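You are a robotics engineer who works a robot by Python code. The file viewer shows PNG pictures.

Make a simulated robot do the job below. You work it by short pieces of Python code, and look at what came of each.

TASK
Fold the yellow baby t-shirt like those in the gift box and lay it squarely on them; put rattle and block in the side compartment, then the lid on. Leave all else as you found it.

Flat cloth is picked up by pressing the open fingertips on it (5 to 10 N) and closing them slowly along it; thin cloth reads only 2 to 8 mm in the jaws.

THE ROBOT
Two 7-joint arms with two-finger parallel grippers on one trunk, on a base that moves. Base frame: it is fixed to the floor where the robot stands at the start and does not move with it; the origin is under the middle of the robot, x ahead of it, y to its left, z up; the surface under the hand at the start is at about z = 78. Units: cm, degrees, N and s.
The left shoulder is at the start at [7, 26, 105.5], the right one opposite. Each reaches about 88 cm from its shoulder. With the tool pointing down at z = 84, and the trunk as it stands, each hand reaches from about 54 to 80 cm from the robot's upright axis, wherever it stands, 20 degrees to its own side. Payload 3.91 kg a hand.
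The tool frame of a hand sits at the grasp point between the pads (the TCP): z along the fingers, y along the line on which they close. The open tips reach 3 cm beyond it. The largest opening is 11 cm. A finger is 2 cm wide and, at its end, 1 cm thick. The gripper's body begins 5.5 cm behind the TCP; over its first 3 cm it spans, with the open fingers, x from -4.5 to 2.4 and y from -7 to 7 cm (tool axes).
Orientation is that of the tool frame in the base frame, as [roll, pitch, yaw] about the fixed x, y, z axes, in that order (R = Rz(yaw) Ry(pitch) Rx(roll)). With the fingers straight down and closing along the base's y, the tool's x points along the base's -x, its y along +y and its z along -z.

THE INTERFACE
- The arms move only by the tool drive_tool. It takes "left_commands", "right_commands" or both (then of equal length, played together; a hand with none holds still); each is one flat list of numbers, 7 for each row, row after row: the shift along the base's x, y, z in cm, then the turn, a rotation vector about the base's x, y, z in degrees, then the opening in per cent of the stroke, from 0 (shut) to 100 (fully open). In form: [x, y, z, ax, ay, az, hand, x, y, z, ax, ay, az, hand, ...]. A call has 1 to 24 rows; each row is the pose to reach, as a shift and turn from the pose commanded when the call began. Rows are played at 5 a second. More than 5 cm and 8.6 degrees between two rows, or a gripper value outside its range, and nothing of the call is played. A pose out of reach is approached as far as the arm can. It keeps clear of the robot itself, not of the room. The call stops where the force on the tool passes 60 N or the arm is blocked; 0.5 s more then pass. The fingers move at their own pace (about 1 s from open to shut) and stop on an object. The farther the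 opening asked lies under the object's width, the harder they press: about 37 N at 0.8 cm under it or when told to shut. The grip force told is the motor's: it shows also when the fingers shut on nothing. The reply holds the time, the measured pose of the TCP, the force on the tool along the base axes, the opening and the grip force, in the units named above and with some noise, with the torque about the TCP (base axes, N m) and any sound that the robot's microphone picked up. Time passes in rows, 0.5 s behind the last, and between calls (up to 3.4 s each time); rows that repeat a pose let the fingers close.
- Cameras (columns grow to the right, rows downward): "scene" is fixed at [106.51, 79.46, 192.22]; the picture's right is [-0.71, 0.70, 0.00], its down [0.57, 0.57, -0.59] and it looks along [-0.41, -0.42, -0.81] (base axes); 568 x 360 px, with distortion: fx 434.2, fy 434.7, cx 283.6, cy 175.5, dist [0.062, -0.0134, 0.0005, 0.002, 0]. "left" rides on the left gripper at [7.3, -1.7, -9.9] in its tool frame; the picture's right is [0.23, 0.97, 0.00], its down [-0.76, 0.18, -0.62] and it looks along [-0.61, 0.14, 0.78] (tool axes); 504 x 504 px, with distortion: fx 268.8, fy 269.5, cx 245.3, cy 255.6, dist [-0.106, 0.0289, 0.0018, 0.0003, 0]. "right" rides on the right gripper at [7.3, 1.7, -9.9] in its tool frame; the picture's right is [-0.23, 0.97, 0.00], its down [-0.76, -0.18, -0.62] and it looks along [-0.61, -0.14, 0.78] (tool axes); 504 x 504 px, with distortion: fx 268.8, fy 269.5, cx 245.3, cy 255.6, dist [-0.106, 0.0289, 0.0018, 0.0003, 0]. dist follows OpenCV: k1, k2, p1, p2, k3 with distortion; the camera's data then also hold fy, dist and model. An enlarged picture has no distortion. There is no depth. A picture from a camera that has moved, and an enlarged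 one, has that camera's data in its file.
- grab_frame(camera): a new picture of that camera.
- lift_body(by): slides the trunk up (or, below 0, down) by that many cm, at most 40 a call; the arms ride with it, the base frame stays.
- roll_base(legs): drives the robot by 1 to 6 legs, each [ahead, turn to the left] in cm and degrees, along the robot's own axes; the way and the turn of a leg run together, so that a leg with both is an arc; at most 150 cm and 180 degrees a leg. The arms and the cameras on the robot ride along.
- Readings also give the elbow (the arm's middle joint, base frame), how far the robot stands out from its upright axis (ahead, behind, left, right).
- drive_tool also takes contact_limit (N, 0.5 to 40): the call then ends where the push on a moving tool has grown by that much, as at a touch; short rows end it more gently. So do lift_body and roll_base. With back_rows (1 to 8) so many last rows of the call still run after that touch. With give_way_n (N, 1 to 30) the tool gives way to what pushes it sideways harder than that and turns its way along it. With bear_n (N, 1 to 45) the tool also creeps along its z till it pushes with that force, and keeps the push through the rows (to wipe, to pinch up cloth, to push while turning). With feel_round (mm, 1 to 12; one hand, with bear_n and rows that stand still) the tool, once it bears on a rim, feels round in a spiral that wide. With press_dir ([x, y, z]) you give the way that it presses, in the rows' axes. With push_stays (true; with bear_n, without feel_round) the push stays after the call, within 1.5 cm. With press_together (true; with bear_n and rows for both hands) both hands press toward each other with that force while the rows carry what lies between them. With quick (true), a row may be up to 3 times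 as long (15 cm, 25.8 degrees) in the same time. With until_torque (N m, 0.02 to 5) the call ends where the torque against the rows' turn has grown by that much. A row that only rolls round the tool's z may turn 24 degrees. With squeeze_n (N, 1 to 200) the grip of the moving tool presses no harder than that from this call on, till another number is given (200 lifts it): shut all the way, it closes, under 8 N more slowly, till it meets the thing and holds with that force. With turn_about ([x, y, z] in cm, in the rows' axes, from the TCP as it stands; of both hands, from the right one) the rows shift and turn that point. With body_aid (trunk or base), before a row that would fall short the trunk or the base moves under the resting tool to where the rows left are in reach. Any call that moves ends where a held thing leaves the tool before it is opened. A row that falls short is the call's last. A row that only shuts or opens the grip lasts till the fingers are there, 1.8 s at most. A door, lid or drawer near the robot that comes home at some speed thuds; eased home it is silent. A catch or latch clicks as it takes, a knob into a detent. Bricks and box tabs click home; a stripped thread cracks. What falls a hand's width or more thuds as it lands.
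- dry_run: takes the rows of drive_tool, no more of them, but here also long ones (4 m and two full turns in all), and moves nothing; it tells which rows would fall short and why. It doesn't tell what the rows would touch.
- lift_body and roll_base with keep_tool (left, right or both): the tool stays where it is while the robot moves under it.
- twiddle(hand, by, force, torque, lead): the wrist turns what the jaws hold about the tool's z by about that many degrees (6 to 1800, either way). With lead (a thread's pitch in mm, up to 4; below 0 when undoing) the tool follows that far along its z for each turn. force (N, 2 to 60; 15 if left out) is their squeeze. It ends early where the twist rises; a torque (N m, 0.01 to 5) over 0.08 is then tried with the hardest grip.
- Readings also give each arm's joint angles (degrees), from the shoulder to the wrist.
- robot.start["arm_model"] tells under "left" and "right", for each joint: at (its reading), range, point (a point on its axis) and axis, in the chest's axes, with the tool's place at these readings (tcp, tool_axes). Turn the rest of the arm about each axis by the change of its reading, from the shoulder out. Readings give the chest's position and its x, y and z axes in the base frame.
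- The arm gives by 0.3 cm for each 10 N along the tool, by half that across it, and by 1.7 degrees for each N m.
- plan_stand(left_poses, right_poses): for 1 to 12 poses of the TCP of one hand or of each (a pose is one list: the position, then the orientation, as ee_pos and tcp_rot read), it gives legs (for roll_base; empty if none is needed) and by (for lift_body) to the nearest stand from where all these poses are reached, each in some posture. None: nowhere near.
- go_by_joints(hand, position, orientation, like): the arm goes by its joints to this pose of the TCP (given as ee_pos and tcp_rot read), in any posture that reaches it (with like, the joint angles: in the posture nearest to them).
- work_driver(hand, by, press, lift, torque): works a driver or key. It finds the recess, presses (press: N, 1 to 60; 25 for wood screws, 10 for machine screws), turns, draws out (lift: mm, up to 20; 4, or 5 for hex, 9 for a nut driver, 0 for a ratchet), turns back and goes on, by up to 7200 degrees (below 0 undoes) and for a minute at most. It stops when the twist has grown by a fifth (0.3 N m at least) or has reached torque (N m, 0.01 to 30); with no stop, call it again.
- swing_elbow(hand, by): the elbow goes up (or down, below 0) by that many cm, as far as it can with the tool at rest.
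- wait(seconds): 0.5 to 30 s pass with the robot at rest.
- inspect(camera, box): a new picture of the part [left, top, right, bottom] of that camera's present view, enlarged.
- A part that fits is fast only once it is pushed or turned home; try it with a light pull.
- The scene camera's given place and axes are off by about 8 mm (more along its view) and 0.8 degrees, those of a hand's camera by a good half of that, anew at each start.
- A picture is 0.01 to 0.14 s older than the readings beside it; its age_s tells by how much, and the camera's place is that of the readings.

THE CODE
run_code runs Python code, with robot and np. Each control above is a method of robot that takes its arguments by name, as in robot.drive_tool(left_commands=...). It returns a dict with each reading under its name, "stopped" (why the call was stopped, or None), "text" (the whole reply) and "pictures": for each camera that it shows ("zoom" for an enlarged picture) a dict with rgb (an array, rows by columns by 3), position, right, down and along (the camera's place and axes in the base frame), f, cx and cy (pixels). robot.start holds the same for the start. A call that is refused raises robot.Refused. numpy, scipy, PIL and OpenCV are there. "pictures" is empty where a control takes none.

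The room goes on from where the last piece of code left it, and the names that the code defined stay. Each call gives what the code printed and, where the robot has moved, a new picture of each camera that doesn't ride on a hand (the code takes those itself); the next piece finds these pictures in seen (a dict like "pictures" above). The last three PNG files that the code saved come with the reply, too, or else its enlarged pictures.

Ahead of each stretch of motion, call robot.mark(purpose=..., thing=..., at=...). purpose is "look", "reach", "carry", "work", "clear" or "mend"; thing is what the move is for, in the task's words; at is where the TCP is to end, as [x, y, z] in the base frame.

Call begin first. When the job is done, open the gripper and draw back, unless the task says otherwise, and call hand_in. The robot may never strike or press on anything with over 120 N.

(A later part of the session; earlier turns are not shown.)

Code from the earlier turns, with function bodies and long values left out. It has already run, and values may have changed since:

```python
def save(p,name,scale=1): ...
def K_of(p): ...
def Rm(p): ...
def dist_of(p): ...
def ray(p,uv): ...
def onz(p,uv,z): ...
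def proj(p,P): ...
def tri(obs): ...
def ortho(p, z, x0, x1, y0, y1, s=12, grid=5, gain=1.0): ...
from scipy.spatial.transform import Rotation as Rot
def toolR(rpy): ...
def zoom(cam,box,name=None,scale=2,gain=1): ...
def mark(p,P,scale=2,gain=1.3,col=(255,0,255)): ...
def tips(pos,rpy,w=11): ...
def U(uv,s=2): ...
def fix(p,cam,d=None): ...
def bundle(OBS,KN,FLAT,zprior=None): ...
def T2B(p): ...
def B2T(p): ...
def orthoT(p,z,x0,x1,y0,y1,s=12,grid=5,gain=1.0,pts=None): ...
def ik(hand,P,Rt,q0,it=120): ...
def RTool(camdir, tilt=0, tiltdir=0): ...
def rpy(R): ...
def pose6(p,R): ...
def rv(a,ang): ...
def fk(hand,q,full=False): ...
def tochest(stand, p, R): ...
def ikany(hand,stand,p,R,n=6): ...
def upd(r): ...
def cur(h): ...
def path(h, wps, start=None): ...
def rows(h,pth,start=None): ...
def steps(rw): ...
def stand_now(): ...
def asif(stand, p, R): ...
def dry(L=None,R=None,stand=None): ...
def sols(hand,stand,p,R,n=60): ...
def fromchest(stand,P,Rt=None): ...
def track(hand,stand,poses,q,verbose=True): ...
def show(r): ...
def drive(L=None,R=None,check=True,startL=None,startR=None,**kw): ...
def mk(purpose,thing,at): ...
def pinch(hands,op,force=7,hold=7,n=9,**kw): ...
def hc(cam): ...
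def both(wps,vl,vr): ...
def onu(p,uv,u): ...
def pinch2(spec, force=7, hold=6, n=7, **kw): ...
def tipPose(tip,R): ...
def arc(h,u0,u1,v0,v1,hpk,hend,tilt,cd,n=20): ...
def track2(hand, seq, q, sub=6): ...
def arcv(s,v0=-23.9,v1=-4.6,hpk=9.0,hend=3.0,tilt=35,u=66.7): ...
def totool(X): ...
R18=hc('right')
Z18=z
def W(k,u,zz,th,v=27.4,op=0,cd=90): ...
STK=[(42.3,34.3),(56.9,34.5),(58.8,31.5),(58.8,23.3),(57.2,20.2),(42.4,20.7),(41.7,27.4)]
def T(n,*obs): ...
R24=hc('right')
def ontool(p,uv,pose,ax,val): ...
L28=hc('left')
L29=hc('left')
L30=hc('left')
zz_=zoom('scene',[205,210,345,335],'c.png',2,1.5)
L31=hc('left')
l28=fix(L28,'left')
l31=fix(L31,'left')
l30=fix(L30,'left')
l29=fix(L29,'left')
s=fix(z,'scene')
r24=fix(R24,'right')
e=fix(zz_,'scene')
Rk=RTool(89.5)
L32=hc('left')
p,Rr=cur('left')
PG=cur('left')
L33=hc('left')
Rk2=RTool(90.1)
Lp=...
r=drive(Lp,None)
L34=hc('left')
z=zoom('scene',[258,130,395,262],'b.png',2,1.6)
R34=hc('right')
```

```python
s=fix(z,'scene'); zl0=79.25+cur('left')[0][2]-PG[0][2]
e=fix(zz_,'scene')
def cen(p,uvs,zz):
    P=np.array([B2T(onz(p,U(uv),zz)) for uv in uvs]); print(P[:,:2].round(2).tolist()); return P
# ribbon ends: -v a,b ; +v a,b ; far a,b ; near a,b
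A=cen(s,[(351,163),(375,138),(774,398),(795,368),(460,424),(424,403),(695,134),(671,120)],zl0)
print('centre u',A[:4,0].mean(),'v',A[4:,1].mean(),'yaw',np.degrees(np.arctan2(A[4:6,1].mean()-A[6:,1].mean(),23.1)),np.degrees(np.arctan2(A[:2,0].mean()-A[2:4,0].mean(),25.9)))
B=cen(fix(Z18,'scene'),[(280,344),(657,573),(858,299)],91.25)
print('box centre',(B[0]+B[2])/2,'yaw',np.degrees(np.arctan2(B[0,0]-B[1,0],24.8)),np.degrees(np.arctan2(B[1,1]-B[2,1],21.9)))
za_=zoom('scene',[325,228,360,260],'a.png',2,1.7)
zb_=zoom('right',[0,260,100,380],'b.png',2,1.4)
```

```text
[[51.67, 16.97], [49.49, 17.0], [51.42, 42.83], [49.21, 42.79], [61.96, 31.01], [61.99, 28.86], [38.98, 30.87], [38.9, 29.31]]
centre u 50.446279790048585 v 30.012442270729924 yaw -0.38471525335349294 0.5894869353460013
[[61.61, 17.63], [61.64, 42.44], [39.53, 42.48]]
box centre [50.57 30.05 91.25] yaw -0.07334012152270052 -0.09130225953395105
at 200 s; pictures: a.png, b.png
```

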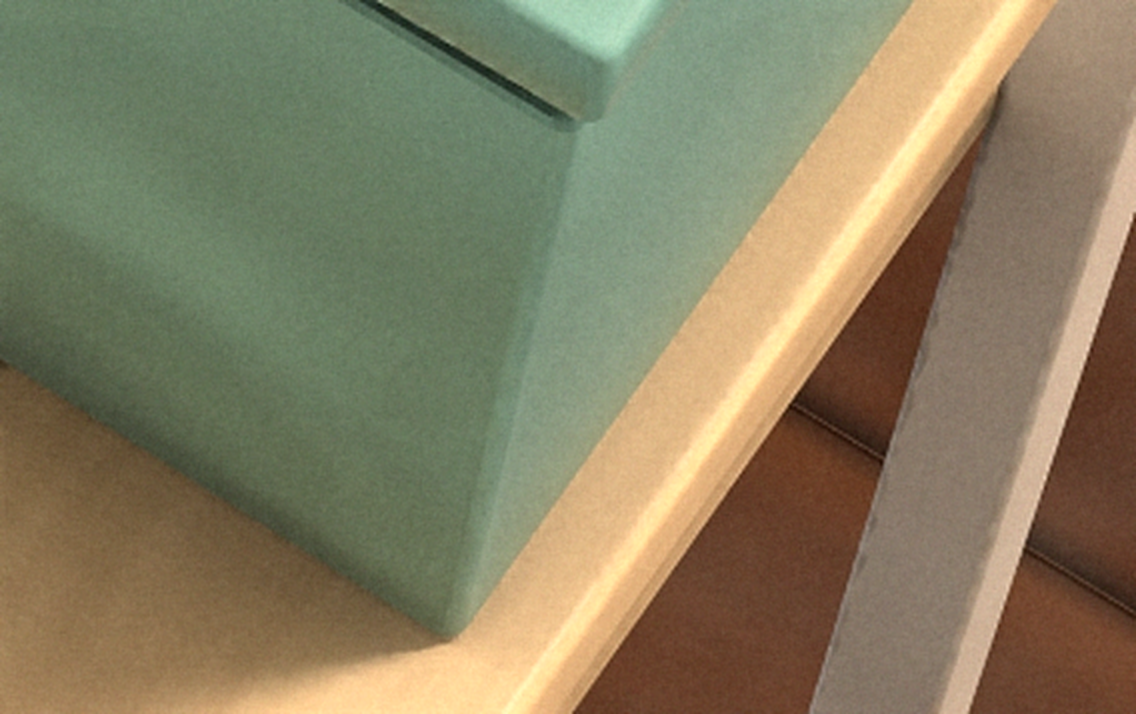

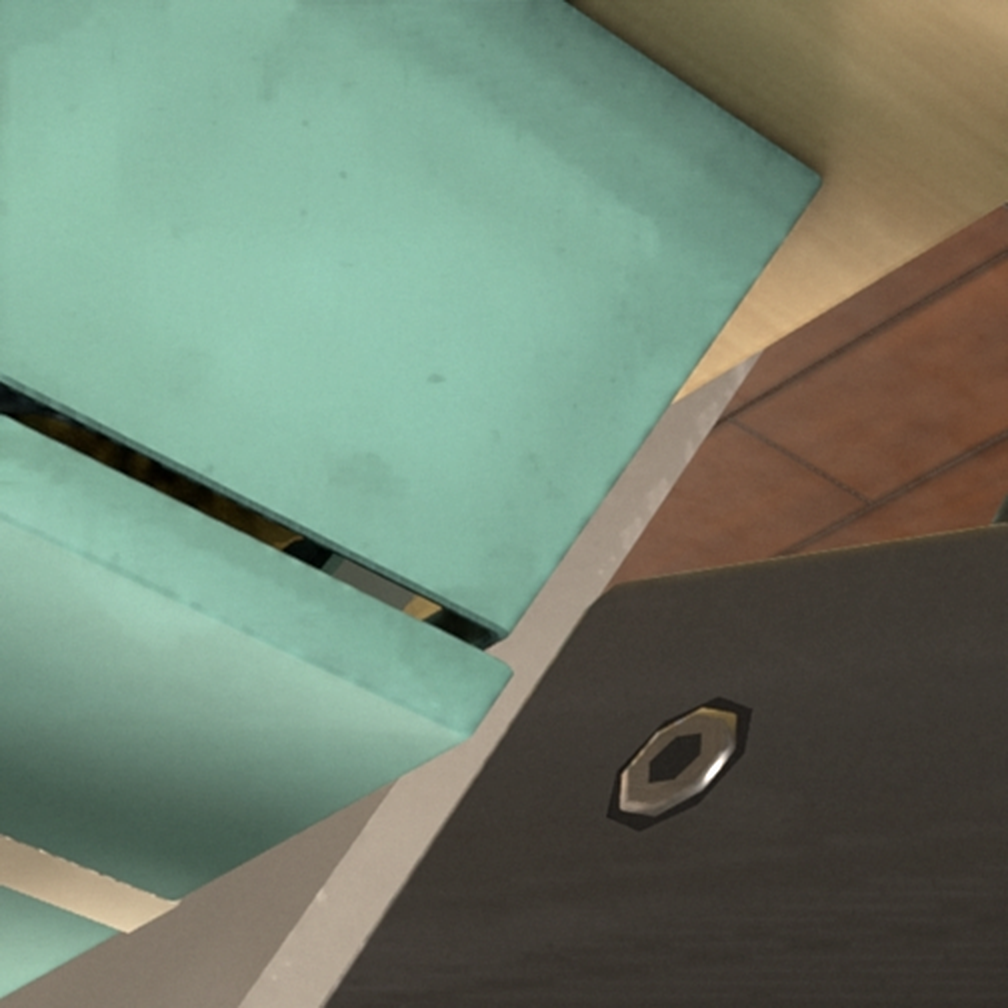

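```python
p,Rr=cur('left')
def yaw(R): x=B2T(R[:,0]); return np.degrees(np.arctan2(x[1],x[0]))
print('yaw at grip',yaw(PG[1]),'now',yaw(Rr))
Rn=Rot.from_euler('z',-0.45,degrees=True).as_matrix()@Rr
Lp=[(np.array([p[0]+.12,p[1]+.16,zz]),Rn,0) for zz in (97.2,97.0,96.7,96.4,96.15,95.9,95.65,95.4,95.2,95.0,94.8)]
r=drive(Lp,None,contact_limit=4)
print(r['left_torque'])
z=zoom('scene',[258,130,395,262],'a.png',2,1.6)
zb_=zoom('right',[0,260,100,380],'b.png',2,1.4)
```

```text
yaw at grip 89.25 now 90.35
steps {'left_commands': (np.float64(0.3), np.float64(0.45))}
dry: every row is in reach
stopped: stopped in row 11 (left hand): the force on the tool changed by as much as was asked; the commanded pose now lies on the row's line, as far along as the tool got t 202.5
left [50.69 30.13 95.13] z axis [ 0.  0. -1.] F [0.34 0.25 2.1 ] w 3.45 f 21.7 q [118.4, 48.6, -122.5, 124.2, -71.2, 9.2, 75.4]
right [ 46.01 -27.05 105.93] z axis [ 0.  0. -1.] F [ 0.05 -0.31  0.2 ] w 6.6 f 0.1 q [130.8, 35.1, -115.2, 126.6, -70.0, 26.0, 15.4]
stand [  4.97  -0.29  -3.65 117.31]
> left joints allow a turn about the tool's z of: [250.0, -90.0]
> stopped in row 11 (left hand): the force on the tool changed by as much as was asked; the commanded pose now lies on the row's line, as far along as the tool got
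[-0.02, 0.11, -0.03]
at 202 s; pictures: scene, a.png, b.png
```

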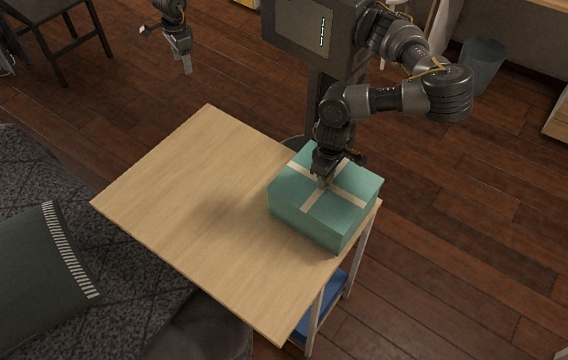

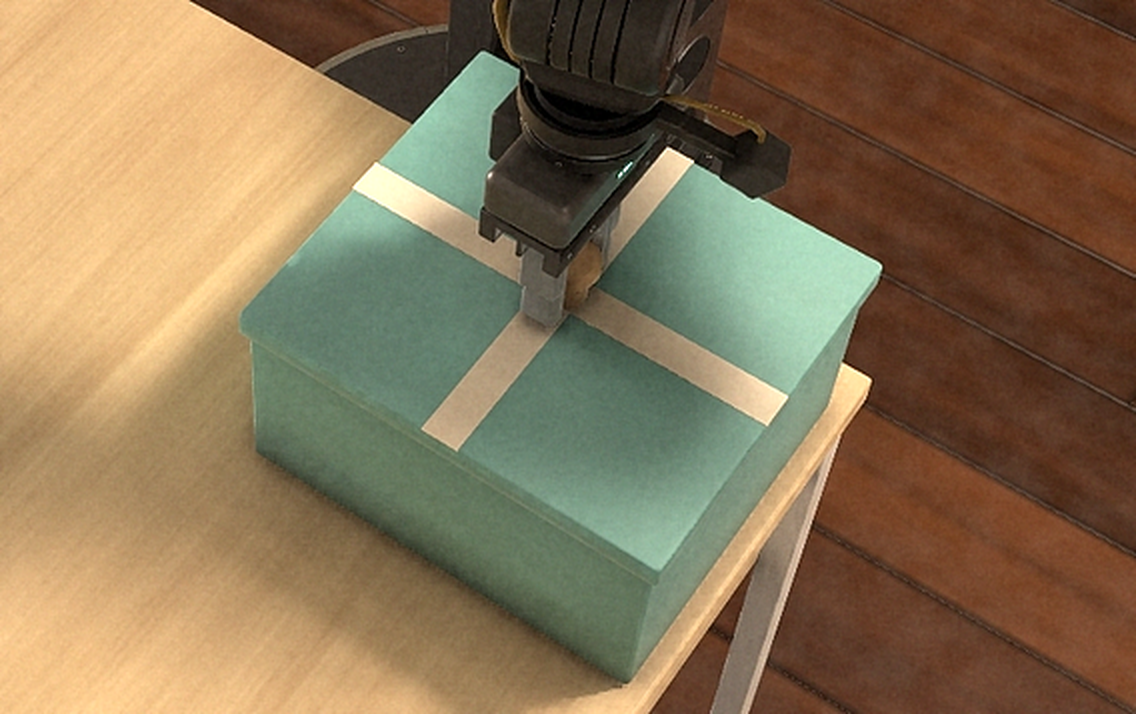

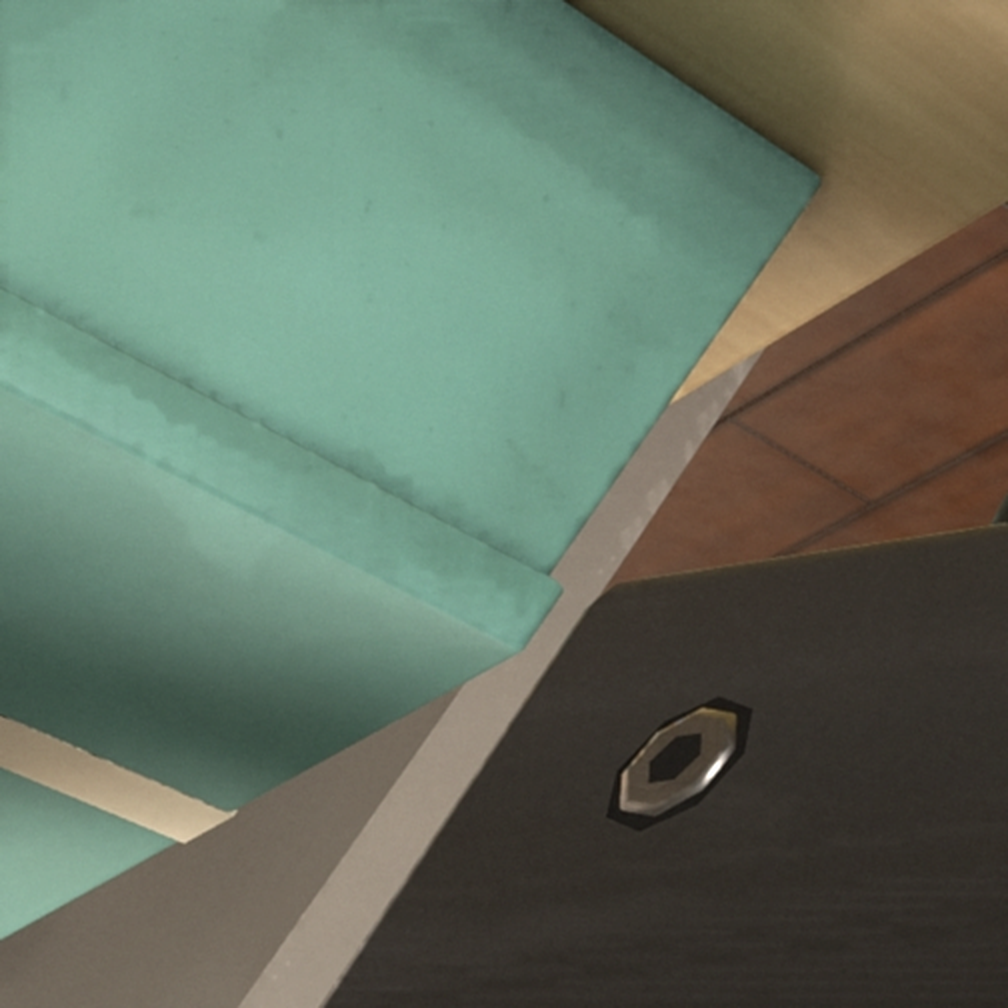

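```python
mk('work','lid',[50.69,30.13,95.0])
r=upd(robot.drive_tool(left_commands=[0.,0,0,0,0,0,0]*8,bear_n=10)); show(r); print(r['left_torque'])
zb_=zoom('right',[0,260,100,380],'b.png',2,1.4)
q=fix(zb_,'right')
def onv(p,uv,v):
    d=B2T(ray(p,uv)); o=B2T(p['position']); return o+d*(v-o[1])/d[1]
print('skirt bottom',onv(q,U((563,591)),17.1),'top',onv(q,U((523,651)),17.1),'box bottom',onv(q,U((821,180)),17.65),'rim (before)',onv(q,U((508,635)),17.65))
```

```text
stopped: None t 204.2
left [50.66 30.1  95.02] z axis [ 0.  0. -1.] F [0.52 1.44 8.8 ] w 3.45 f 22.0 q [118.1, 48.6, -122.5, 124.2, -71.1, 9.0, 75.4]
right [ 45.97 -27.08 105.93] z axis [ 0.  0. -1.] F [ 0.12 -0.52 -0.2 ] w 6.6 f 0.1 q [130.8, 35.1, -115.2, 126.6, -70.0, 26.0, 15.4]
stand [  4.97  -0.29  -3.55 117.32]
> left joints allow a turn about the tool's z of: [250.0, -90.0]
[-0.02, 0.16, -0.02]
skirt bottom [39.27 17.1  90.2 ] top [39.25 17.1  91.63] box bottom [39.65 17.65 77.8 ] rim (before) [39.52 17.65 91.21]
at 204 s; pictures: scene, b.png
```

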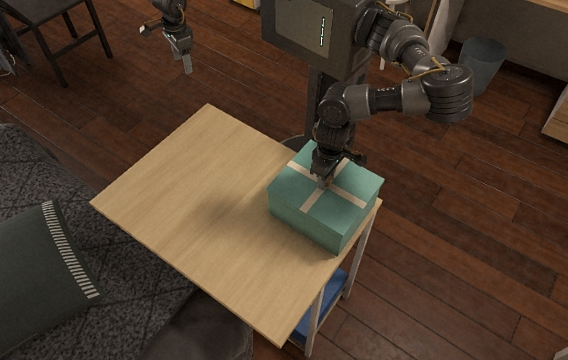

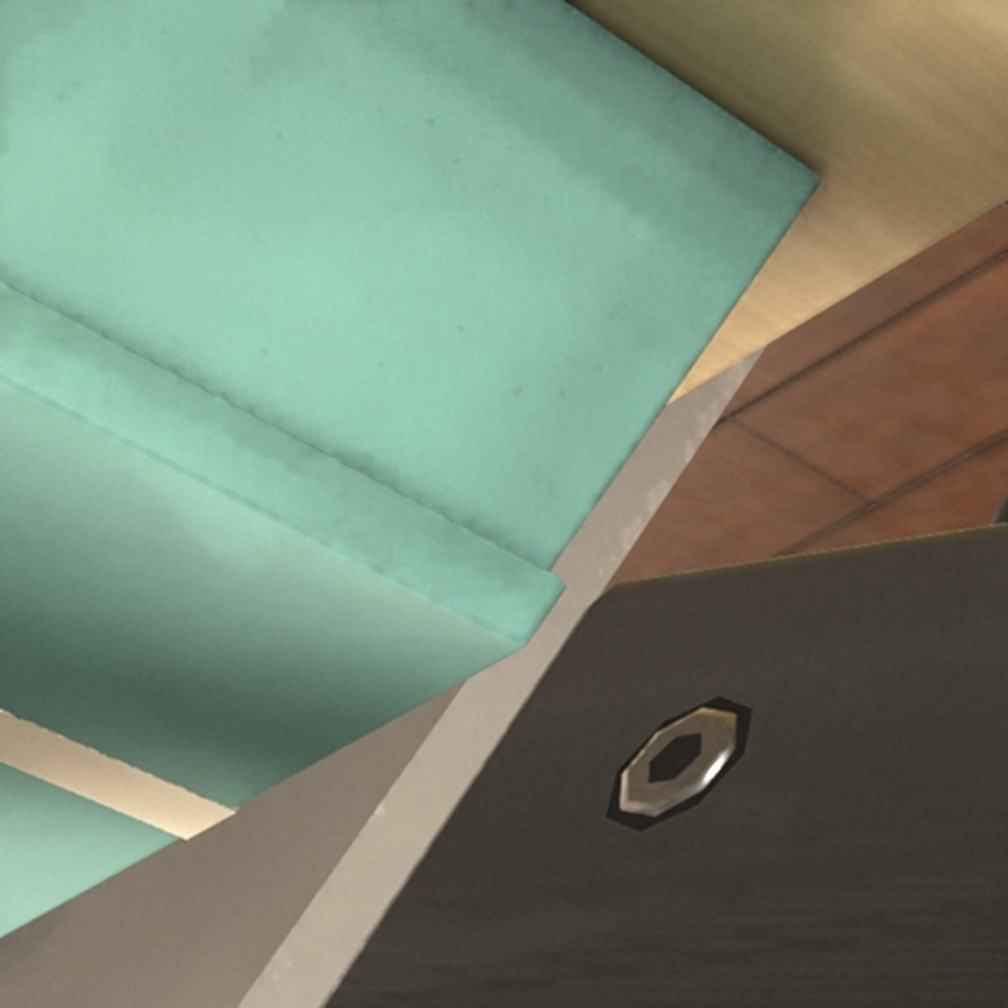

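```python
p,Rr=cur('left')
mk('clear','lid',[45,28,110])
Lp=path('left',[(1,p,Rr,30),(4,p+[0,0,.1],Rr,55),(8,p+[0,0,6],Rr,65),(14,[45,28,110],Rr,100)])
r=drive(Lp,None)
z=zoom('scene',[258,130,395,262],'a.png',2,1.6)
L40=hc('left'); save(L40,'b.png',2)
s=fix(z,'scene')
save(orthoT(s,91.55,34,68,12,48,20,gain=1.5,grid=2,pts=[(39.6,17.65),(61.55,17.65),(61.55,42.45),(39.6,42.45)]),'c.png')
```

```text
steps {'left_commands': (np.float64(2.17), np.float64(0.0))}
dry: every row is in reach
stopped: None t 208.6
left [ 44.97  28.05 109.6 ] z axis [ 0.    0.01 -1.  ] F [0.54 0.22 0.5 ] w 10.96 f 0.1 q [144.0, 46.3, -121.1, 133.9, -73.5, 32.4, 85.9]
right [ 46.   -27.03 105.94] z axis [ 0.  0. -1.] F [ 0.12 -0.52  0.1 ] w 6.6 f 0.0 q [130.7, 35.0, -115.2, 126.6, -70.0, 25.9, 15.4]
stand [  4.97  -0.29  -3.55 117.38]
> left joints allow a turn about the tool's z of: [250.0, -80.0]
at 209 s; pictures: scene, a.png, b.png, c.png
```

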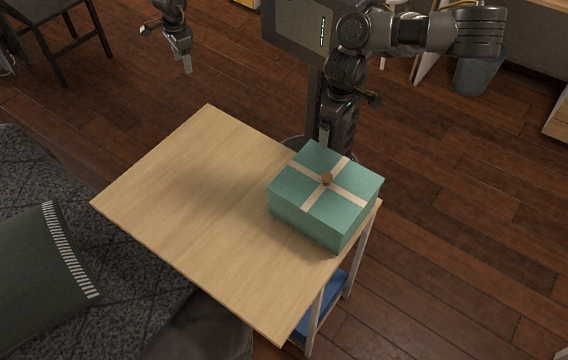

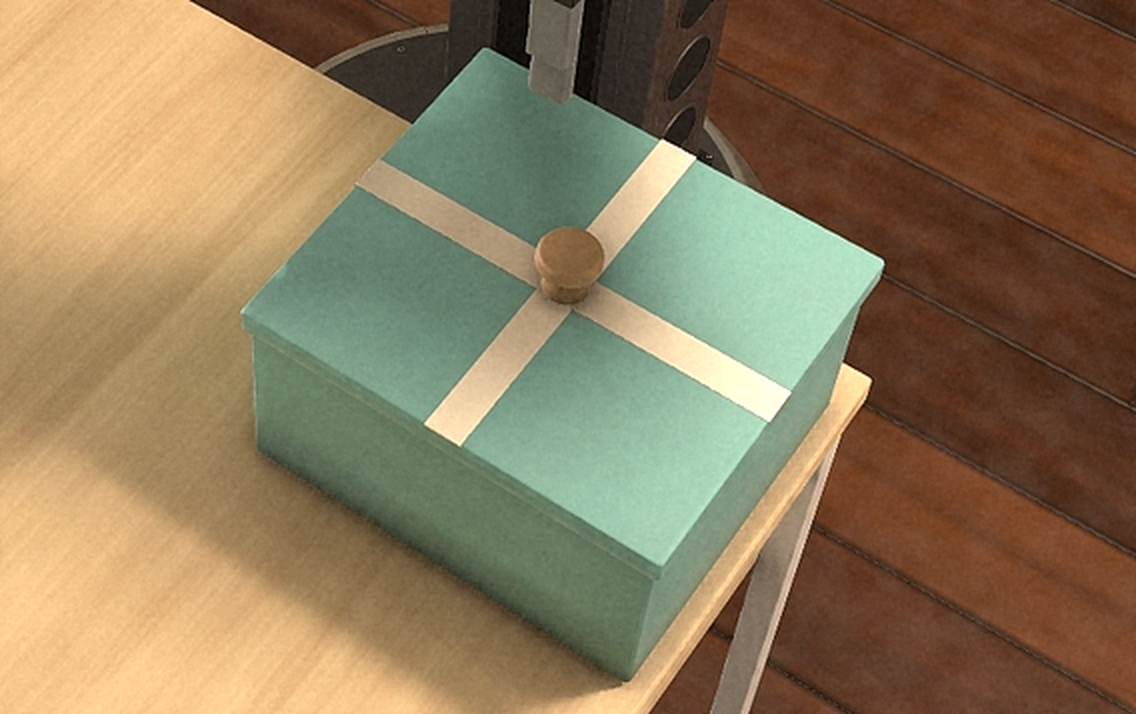

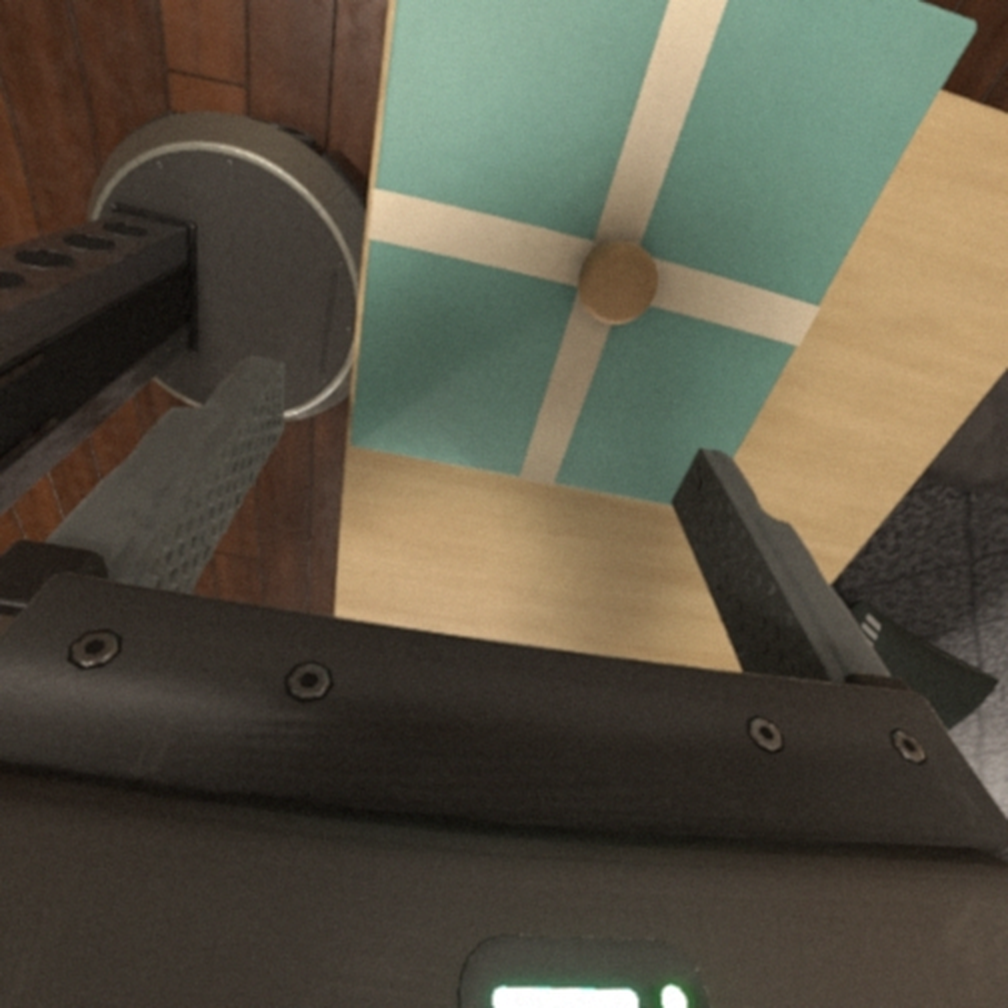

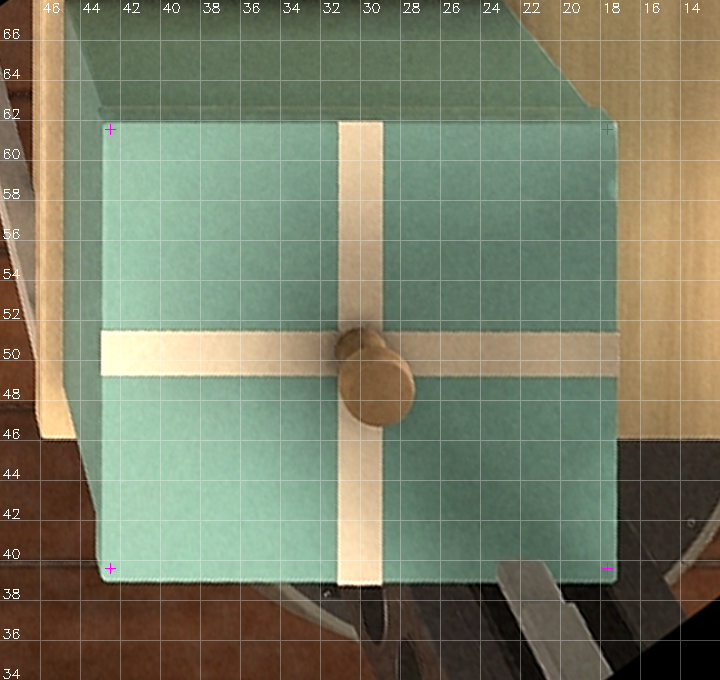

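```python
zb_=zoom('right',[0,260,100,380],'b.png',2,1.4)
l=fix(L40,'left')
T('far +v',(s,(661,564)),(l,(976,21)))
T('near -v',(s,(486,47)),(l,(351,445)))
T('rib far a',(s,(461,445)),(l,(821,306)))
T('rib far b',(s,(425,424)),(l,(797,347)))
T('rib near a',(s,(696,158)),(l,(374,188)))
T('rib near b',(s,(663,139)),(l,(369,239)))
T('rib -v a',(s,(355,185)),(l,(556,483)))
T('rib -v b',(s,(380,160)),(l,(520,477)))
```

```text
far +v [61.64 42.88 91.48] [0.14 0.14]
near -v [38.76 17.23 91.39] [0.01 0.01]
rib far a [61.85 31.2  91.57] [0.08 0.08]
rib far b [61.83 28.91 91.46] [0.01 0.01]
rib near a [38.73 31.19 91.46] [0.07 0.07]
rib near b [38.75 29.   91.57] [0.02 0.02]
rib -v a [51.5  17.21 91.54] [0.1 0.1]
rib -v b [49.2  17.21 91.5 ] [0.03 0.03]
at 209 s; pictures: b.png
```

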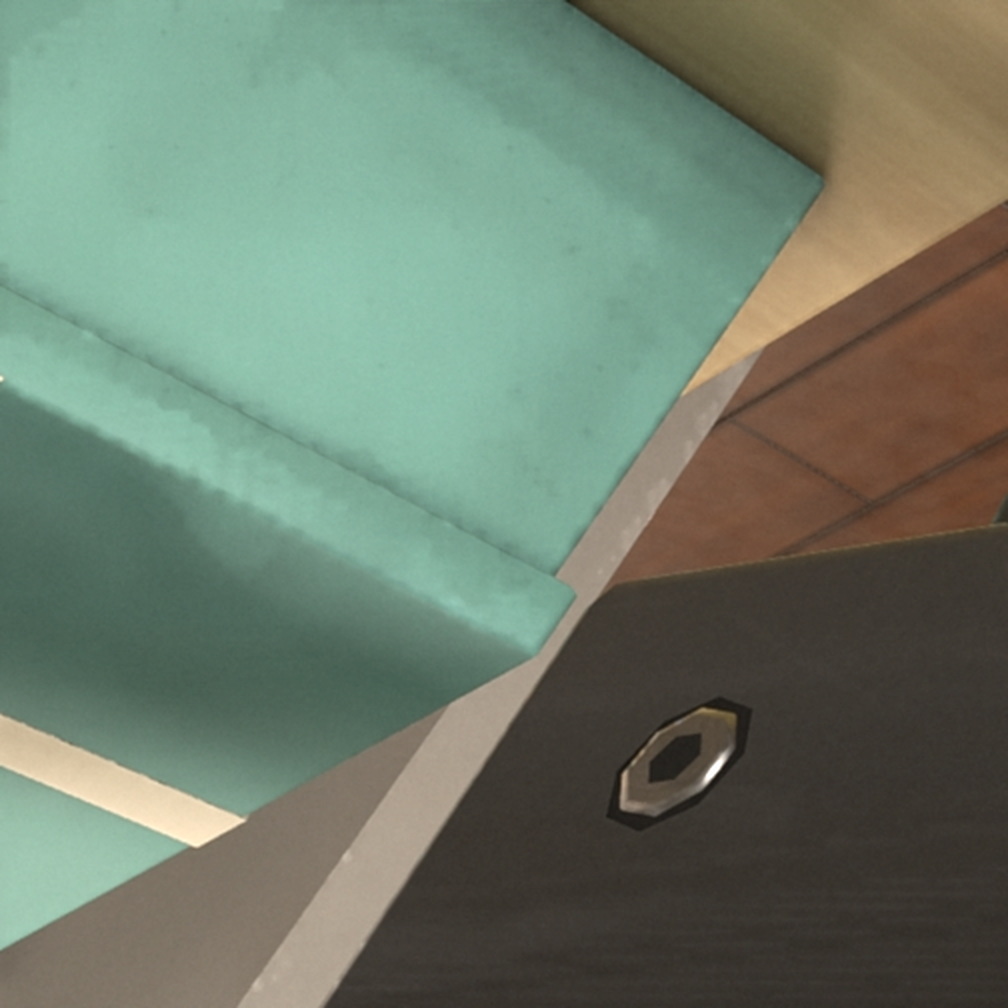

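Request:
hand_in()

```text
Handed in.
```

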